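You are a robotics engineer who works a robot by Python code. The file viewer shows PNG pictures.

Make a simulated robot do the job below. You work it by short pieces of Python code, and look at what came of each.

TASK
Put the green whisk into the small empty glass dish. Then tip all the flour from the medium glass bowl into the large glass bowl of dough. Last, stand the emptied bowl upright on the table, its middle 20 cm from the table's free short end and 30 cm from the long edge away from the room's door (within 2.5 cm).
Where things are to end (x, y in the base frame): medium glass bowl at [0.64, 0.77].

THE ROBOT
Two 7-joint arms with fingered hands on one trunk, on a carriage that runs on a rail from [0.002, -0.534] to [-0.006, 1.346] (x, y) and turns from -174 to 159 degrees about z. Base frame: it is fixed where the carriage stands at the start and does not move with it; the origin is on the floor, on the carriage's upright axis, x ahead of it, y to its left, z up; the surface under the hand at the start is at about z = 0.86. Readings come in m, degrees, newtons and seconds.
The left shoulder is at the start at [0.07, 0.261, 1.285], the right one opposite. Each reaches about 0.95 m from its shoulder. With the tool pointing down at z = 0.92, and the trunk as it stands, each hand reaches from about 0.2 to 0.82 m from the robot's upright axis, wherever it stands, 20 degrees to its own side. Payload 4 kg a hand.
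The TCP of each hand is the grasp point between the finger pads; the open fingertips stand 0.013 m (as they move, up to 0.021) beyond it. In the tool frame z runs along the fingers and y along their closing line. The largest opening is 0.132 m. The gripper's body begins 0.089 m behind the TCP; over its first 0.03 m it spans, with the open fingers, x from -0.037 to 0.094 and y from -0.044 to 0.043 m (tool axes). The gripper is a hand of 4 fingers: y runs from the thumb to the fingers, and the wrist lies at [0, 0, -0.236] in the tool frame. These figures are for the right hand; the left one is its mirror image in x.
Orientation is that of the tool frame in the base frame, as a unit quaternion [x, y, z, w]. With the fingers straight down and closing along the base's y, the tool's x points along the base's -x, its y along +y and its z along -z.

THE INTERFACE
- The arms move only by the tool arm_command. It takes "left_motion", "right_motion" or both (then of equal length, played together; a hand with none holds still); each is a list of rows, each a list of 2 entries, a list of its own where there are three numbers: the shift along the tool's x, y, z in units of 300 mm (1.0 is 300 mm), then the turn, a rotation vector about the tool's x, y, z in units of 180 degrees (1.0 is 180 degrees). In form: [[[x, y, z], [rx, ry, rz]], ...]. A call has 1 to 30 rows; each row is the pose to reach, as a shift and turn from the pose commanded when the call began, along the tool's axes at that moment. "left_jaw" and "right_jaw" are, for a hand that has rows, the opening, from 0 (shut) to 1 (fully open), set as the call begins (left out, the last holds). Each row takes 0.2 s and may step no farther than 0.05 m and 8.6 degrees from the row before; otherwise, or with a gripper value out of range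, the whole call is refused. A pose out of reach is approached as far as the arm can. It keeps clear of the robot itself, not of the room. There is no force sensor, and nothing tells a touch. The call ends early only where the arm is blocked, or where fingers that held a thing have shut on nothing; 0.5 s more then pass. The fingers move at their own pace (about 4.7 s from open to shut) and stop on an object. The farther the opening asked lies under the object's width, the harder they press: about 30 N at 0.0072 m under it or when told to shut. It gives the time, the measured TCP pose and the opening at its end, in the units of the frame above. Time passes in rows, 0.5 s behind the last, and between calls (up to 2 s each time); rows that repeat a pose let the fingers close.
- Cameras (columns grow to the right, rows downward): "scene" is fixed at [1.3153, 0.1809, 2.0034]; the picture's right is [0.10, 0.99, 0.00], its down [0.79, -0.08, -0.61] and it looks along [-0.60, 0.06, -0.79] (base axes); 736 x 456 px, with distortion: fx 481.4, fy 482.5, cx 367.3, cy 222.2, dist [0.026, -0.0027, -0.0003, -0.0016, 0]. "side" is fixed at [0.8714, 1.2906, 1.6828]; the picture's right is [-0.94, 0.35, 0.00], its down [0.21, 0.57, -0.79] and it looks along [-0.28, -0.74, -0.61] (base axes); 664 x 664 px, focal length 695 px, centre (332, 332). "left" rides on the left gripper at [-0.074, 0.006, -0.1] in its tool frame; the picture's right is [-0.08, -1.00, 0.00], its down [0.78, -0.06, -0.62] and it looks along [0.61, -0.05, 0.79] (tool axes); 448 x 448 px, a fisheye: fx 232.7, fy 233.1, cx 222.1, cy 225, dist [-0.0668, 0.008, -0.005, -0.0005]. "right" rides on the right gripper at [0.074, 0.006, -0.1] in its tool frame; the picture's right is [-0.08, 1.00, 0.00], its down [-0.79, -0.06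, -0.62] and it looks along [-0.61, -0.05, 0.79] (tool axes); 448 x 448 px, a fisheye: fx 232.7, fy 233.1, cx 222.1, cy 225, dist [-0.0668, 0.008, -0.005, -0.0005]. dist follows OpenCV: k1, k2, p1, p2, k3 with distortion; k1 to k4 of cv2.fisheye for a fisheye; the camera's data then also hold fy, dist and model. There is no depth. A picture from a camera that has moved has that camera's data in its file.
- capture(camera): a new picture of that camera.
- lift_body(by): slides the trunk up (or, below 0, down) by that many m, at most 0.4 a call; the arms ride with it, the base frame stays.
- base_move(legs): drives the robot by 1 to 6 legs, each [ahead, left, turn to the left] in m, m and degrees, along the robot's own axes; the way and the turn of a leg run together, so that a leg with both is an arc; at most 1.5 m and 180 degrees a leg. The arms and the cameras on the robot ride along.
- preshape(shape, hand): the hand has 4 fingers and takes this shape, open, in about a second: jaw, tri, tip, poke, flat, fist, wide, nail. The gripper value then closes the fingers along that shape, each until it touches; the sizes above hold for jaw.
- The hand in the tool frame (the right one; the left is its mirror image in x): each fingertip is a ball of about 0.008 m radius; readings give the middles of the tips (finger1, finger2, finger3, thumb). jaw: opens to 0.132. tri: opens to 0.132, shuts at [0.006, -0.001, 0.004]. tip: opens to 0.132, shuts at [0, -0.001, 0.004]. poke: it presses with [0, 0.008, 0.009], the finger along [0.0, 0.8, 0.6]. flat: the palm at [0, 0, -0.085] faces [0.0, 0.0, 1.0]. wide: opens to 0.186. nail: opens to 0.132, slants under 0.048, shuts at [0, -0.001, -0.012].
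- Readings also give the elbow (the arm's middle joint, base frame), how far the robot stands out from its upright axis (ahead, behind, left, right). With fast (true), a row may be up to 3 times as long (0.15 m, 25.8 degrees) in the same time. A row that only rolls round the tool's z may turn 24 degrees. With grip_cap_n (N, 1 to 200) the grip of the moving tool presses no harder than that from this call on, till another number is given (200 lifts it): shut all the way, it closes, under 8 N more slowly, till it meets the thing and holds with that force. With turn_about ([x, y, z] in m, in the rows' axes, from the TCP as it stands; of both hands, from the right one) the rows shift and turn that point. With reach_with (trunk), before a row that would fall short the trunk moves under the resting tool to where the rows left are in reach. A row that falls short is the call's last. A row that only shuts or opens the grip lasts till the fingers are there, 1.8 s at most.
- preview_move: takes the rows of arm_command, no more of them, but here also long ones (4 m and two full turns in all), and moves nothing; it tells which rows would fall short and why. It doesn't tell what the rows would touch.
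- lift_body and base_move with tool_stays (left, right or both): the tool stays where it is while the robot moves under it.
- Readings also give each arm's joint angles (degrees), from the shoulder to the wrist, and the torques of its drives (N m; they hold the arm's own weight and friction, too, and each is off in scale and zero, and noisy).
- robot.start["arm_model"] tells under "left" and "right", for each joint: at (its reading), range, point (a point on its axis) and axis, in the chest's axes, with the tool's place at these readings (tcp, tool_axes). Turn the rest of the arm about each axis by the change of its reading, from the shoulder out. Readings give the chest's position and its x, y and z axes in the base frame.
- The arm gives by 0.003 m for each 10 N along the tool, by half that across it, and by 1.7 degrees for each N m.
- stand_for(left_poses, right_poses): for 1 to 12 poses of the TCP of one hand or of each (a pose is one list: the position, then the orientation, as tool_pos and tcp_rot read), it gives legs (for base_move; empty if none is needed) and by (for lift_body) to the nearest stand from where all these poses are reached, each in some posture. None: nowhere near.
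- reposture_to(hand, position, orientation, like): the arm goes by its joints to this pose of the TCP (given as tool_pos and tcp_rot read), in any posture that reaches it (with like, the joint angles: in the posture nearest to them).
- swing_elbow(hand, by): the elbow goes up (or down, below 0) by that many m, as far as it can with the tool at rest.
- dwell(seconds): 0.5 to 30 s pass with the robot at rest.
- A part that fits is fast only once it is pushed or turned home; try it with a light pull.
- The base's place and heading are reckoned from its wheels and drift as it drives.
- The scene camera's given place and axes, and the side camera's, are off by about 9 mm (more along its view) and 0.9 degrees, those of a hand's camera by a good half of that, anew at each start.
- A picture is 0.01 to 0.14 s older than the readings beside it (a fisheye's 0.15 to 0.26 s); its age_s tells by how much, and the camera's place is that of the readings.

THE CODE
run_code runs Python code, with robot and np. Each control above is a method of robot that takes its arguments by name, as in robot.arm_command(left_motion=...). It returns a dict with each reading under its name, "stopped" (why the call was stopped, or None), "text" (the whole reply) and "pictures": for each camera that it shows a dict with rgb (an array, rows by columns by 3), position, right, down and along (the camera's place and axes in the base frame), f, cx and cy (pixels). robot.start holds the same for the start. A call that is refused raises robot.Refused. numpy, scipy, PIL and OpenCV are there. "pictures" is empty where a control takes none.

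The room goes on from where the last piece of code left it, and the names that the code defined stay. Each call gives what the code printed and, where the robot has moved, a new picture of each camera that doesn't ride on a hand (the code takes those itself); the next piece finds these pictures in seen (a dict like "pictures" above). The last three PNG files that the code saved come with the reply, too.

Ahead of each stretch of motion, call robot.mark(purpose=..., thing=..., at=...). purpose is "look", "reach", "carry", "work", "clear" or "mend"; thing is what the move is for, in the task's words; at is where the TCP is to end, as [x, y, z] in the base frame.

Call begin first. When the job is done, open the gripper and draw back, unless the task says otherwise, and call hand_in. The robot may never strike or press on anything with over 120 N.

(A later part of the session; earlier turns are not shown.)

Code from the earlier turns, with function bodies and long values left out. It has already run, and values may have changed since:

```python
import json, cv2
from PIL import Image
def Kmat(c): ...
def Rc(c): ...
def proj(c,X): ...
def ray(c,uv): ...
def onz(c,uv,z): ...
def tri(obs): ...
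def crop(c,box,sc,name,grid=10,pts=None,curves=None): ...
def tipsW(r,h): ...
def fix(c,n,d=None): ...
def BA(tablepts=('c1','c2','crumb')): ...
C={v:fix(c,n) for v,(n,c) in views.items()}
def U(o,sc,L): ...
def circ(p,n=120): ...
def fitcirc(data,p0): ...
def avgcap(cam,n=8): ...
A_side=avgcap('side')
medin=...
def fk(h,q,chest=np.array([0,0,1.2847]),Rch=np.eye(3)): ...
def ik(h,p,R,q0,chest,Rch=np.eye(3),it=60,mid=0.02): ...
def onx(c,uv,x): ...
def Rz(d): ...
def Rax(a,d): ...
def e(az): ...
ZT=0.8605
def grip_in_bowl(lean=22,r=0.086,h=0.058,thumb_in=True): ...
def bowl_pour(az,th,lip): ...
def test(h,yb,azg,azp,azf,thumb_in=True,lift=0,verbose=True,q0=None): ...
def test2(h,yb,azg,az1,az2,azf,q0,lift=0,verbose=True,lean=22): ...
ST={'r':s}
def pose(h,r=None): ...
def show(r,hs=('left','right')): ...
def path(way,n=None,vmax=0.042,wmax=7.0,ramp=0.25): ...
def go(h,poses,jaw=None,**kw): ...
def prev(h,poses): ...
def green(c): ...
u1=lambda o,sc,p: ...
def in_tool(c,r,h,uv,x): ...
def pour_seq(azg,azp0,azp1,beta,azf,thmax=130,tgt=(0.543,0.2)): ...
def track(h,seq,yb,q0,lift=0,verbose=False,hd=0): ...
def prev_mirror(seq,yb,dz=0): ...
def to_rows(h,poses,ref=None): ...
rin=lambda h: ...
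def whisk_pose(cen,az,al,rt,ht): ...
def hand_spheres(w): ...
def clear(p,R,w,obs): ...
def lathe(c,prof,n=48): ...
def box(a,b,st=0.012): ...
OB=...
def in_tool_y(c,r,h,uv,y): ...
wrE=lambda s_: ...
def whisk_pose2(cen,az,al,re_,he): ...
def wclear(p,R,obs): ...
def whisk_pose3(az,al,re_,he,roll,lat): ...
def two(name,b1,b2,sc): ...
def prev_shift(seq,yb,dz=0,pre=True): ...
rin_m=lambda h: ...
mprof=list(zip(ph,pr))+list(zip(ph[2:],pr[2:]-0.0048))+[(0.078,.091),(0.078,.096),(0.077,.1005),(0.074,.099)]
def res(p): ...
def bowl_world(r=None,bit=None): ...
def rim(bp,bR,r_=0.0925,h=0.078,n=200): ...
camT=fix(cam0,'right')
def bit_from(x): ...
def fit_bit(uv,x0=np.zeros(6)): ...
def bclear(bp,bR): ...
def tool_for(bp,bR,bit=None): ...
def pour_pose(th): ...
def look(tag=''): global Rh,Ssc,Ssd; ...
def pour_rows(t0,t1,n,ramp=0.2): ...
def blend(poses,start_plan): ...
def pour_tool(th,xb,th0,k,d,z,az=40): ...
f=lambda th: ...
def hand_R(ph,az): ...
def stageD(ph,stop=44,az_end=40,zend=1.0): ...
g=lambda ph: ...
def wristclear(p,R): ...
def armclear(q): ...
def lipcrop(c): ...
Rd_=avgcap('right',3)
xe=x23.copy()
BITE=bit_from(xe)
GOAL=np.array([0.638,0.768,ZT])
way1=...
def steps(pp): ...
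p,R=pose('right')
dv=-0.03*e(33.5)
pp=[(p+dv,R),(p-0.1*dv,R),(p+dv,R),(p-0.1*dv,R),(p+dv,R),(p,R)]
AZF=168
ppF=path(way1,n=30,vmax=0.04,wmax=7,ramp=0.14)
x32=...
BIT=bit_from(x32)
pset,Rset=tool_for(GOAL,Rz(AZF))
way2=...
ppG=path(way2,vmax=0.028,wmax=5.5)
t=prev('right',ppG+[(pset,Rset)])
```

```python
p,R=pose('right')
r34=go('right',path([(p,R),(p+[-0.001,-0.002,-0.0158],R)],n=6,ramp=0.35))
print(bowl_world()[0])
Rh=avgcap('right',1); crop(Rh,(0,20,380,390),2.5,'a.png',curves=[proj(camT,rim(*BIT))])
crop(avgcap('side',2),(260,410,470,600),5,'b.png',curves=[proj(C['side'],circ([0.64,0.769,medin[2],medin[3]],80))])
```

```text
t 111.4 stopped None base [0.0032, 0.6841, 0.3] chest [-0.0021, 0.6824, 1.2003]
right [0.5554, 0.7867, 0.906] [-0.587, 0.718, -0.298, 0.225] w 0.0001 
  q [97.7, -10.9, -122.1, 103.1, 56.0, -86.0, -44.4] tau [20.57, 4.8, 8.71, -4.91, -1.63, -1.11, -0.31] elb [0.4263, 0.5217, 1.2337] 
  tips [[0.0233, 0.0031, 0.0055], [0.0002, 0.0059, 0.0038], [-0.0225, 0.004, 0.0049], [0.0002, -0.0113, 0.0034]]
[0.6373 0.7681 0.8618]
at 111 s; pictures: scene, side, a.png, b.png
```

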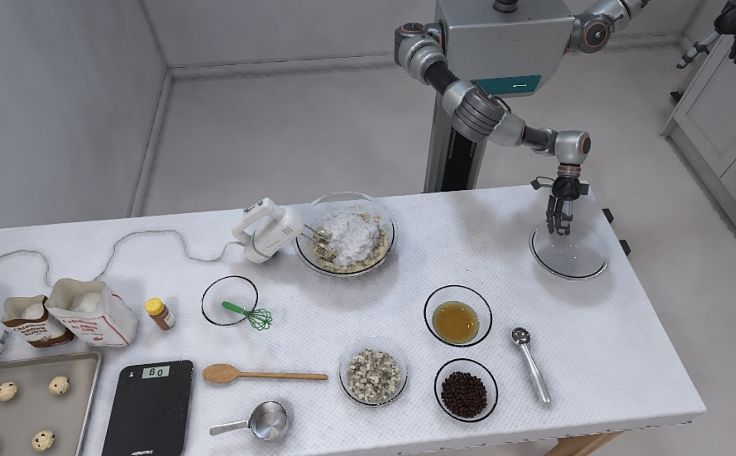

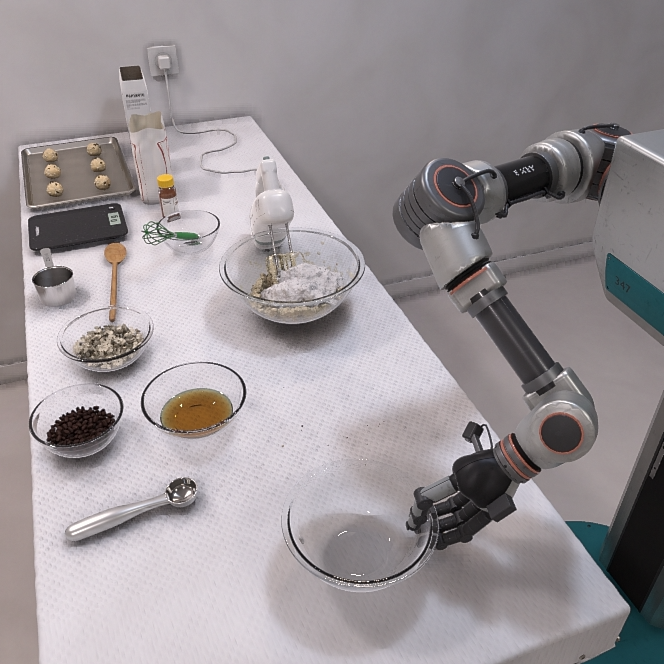

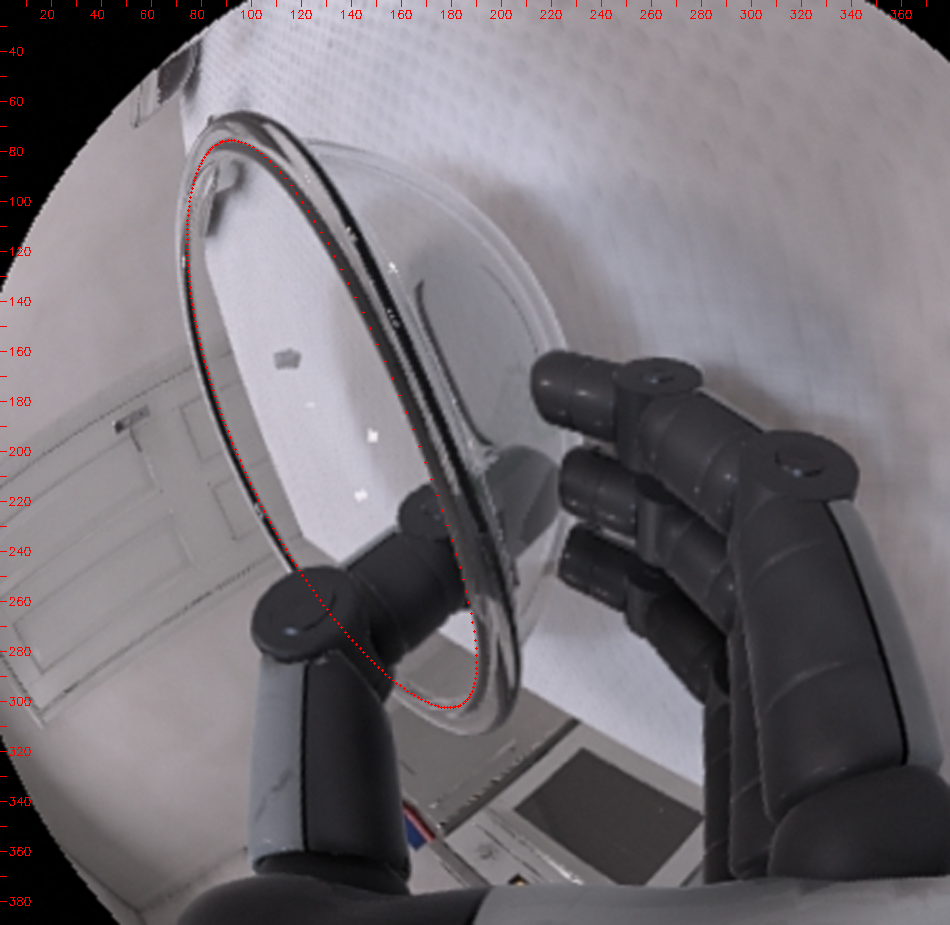

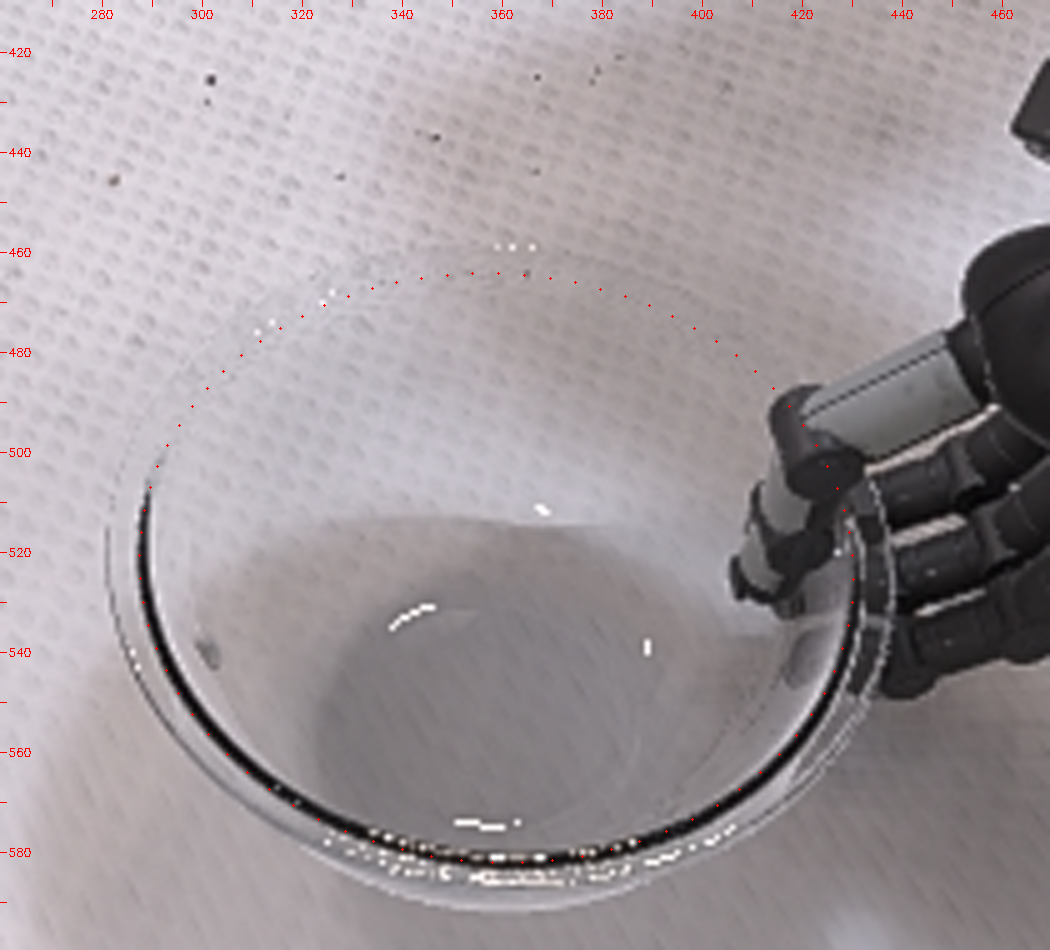

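```python
p,R=pose('right'); OB['med']=lathe(bowl_world()[0],mprof,120); app=np.sin(np.radians(22))*e(AZF)+[0,0,np.cos(np.radians(22))]
pend=np.array([0.47,0.77,1.09]); Rend=hand_R(-30,AZF-10)
ppH=path([(p,R),(p+0.07*app,R),(pend,Rend)],vmax=0.028)
cl=[clear(a,b,0.042,{'med':OB['med']}) for a,b in [(p,R)]+ppH]; print(cl)
t=prev('right',ppH)
if 'every row' in t['text'] and min(c['med'] for c in cl)>0.005 and cl[0]['table']>0.004:
    robot.mark(purpose='clear',thing='medium glass bowl',at=[float(x) for x in pend])
    r=robot.arm_command(right_motion=[[[0,0,0],[0,0,0]]],right_jaw=0.043/0.132); ST['r']=r; show(r,('right',))
    if r['right_grip_width']>0.033:
        r35=go('right',ppH)
SF={'side':avgcap('side',4),'scene':avgcap('scene',4)}
tc=circ([0.64,0.77,medin[2],medin[3]],80)
crop(SF['side'],(260,430,470,610),5,'a.png',curves=[proj(C['side'],tc)])
crop(SF['scene'],(505,190,635,300),8,'b.png',curves=[proj(C['scene'],tc)])
Image.fromarray(np.vstack([cv2.resize(c['rgb'][150:350,120:420],None,fx=3.3,fy=3.3,interpolation=cv2.INTER_CUBIC) for c in (A_side,SF['side'])])).save('c.png')
```

```text
[{'med': 0.0102, 'table': 0.0132}, {'med': 0.0102, 'table': 0.0163}, {'med': 0.014, 'table': 0.0329}, {'med': 0.0135, 'table': 0.0579}, {'med': 0.0251, 'table': 0.0834}, {'med': 0.0503, 'table': 0.1094}, {'med': 0.0764, 'table': 0.1351}, {'med': 0.1029, 'table': 0.1603}, {'med': 0.1288, 'table': 0.1844}, {'med': 0.1457, 'table': 0.1998}, {'med': 0.1488, 'table': 0.2027}]
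every row is in reach
right fingertips at the last pose, as now bent (base frame): [[0.462, 0.748, 1.082], [0.467, 0.77, 1.081], [0.478, 0.791, 1.081], [0.48, 0.765, 1.091]]
t 113.0 stopped None base [0.0032, 0.6841, 0.3] chest [-0.0023, 0.6824, 1.2002]
right [0.5562, 0.7865, 0.9056] [-0.588, 0.717, -0.298, 0.226] w 0.0437 
  q [97.6, -10.9, -122.3, 103.0, 55.9, -85.9, -44.4] tau [19.61, 4.08, 8.39, -3.31, -0.63, -0.62, -0.22] elb [0.4298, 0.5211, 1.2296] 
  tips [[0.0231, 0.0288, 0.0049], [0.0, 0.0288, 0.0054], [-0.0229, 0.0291, 0.0044], [-0.0008, -0.0311, 0.0028]]
t 115.5 stopped None base [0.0032, 0.6841, 0.3] chest [-0.0018, 0.6824, 1.2001]
right [0.4697, 0.7696, 1.0885] [-0.542, 0.801, -0.212, 0.141] w 0.0439 
  q [114.4, -3.3, -95.6, 113.5, 89.9, -96.2, -43.1] tau [17.57, 6.75, 9.57, -4.88, -0.63, -0.6, -0.29] elb [0.4102, 0.4766, 1.3502] 
  tips [[0.0231, 0.0288, 0.0049], [0.0, 0.0288, 0.0054], [-0.024, 0.0299, 0.0046], [-0.0008, -0.0311, 0.0028]]
at 115 s; pictures: scene, side, a.png, b.png, c.png
```

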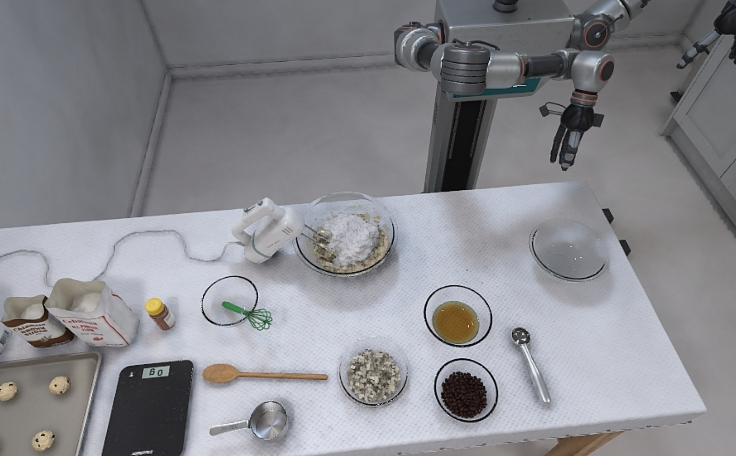

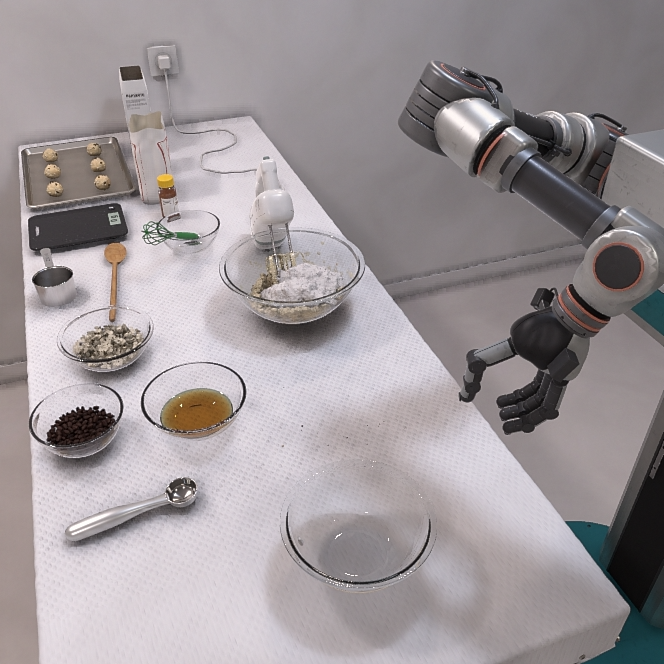

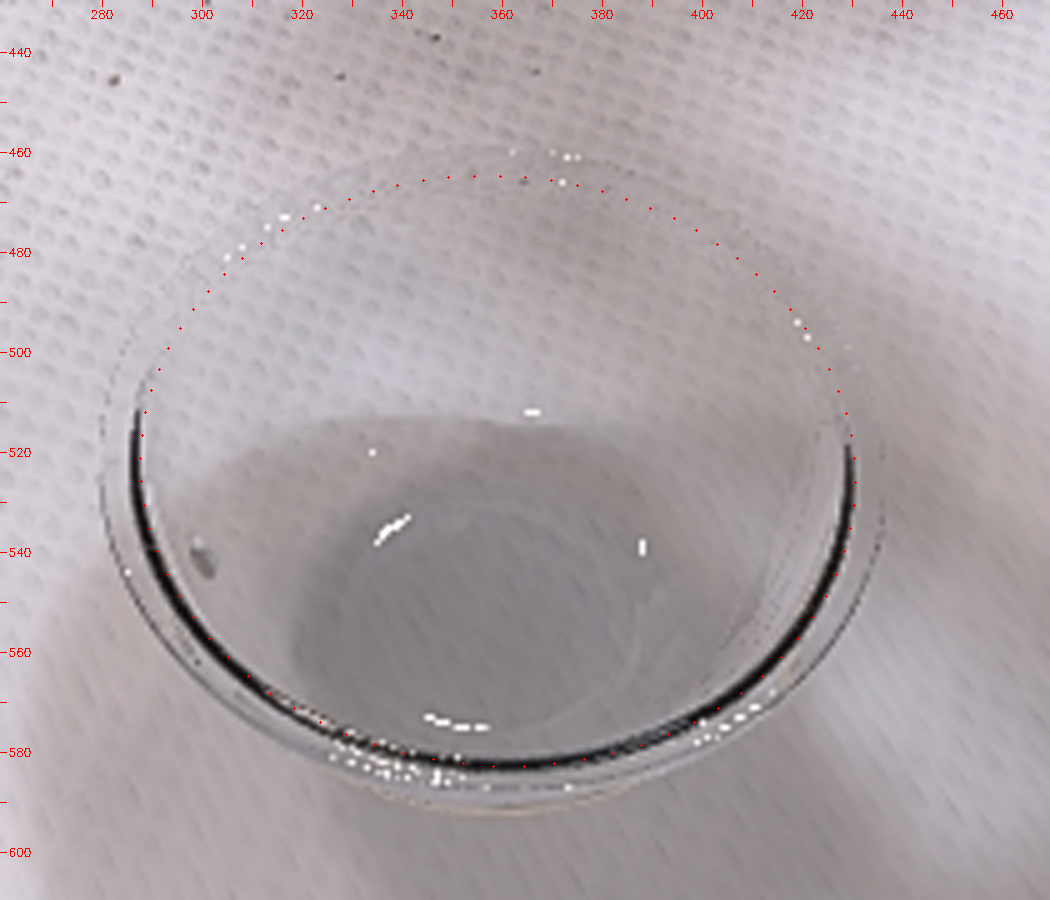

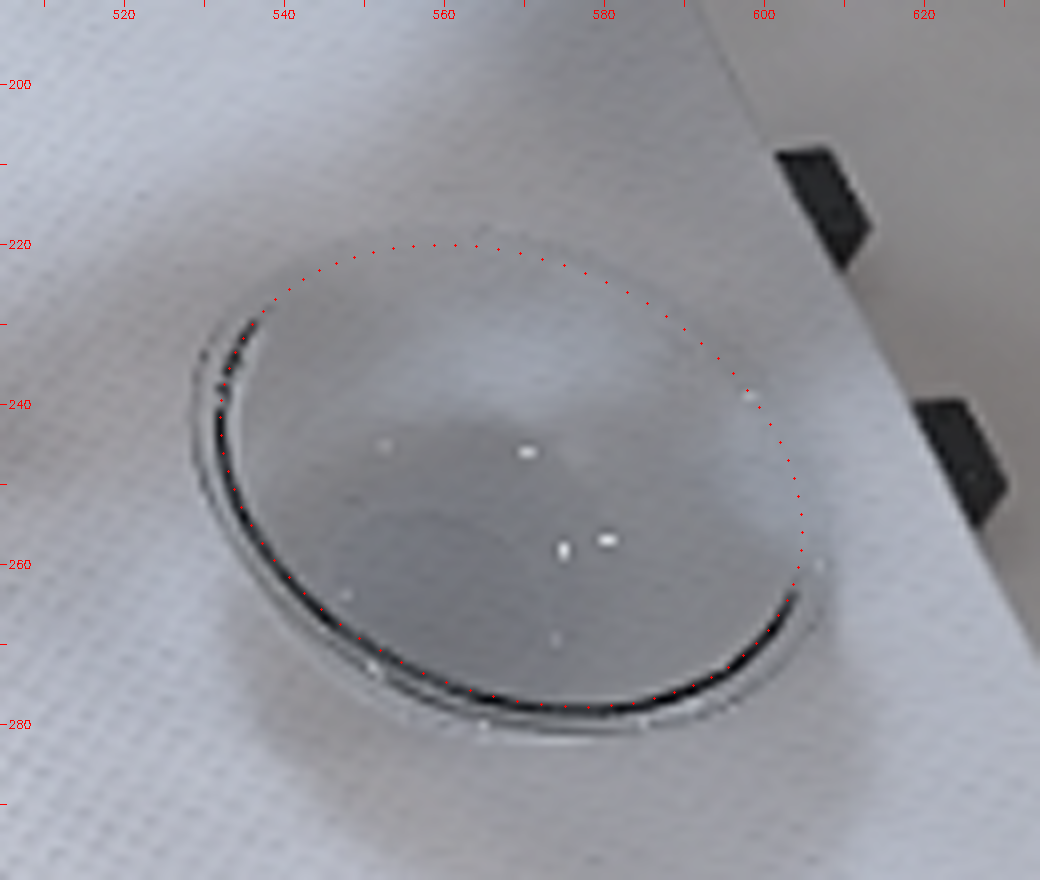

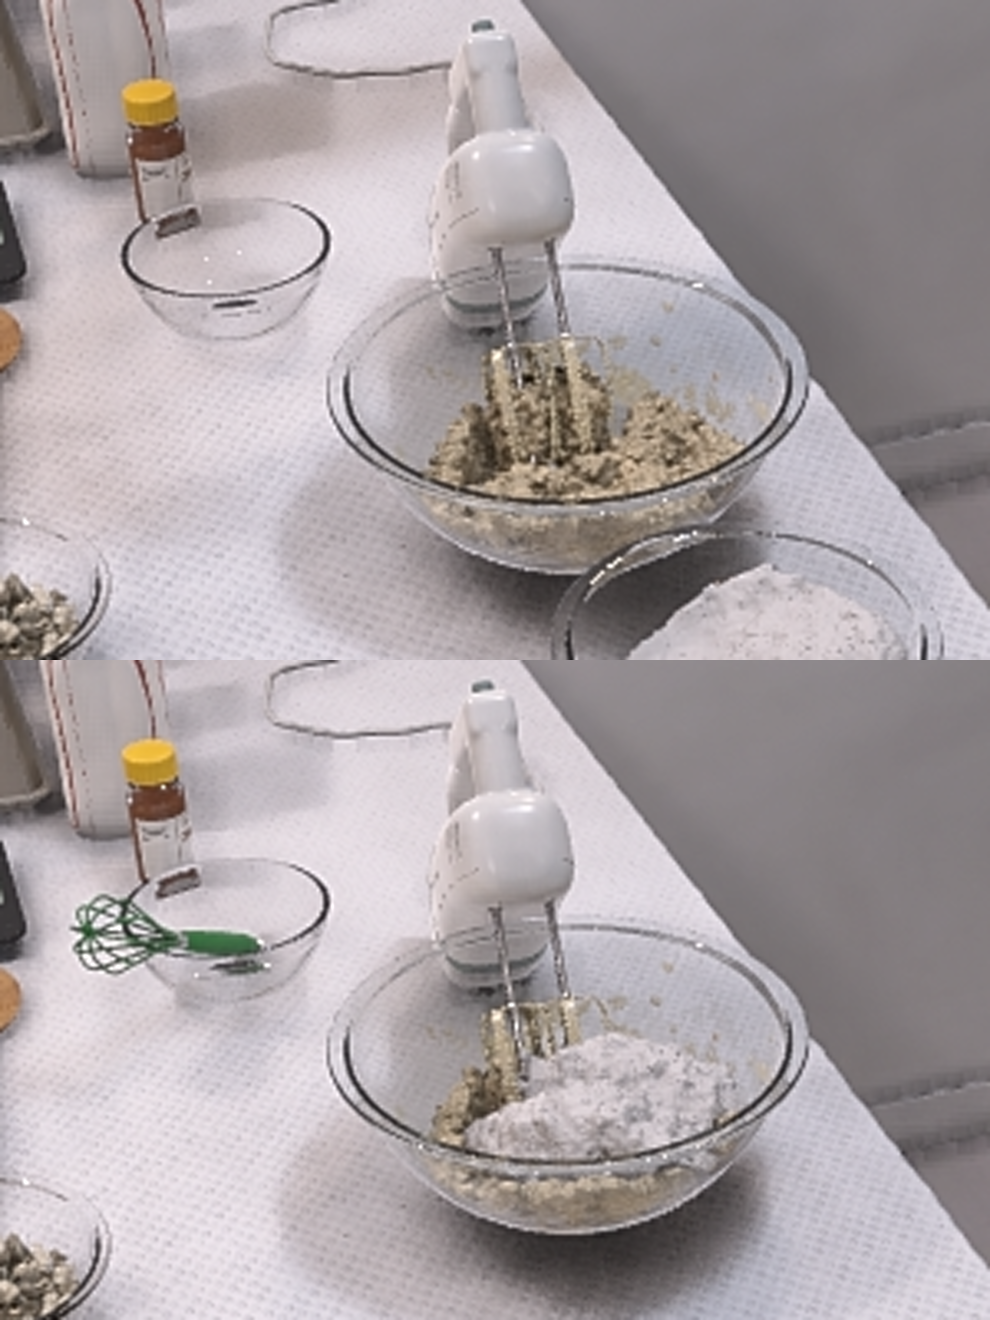

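Request:
hand_in()

```text
Handed in.
```

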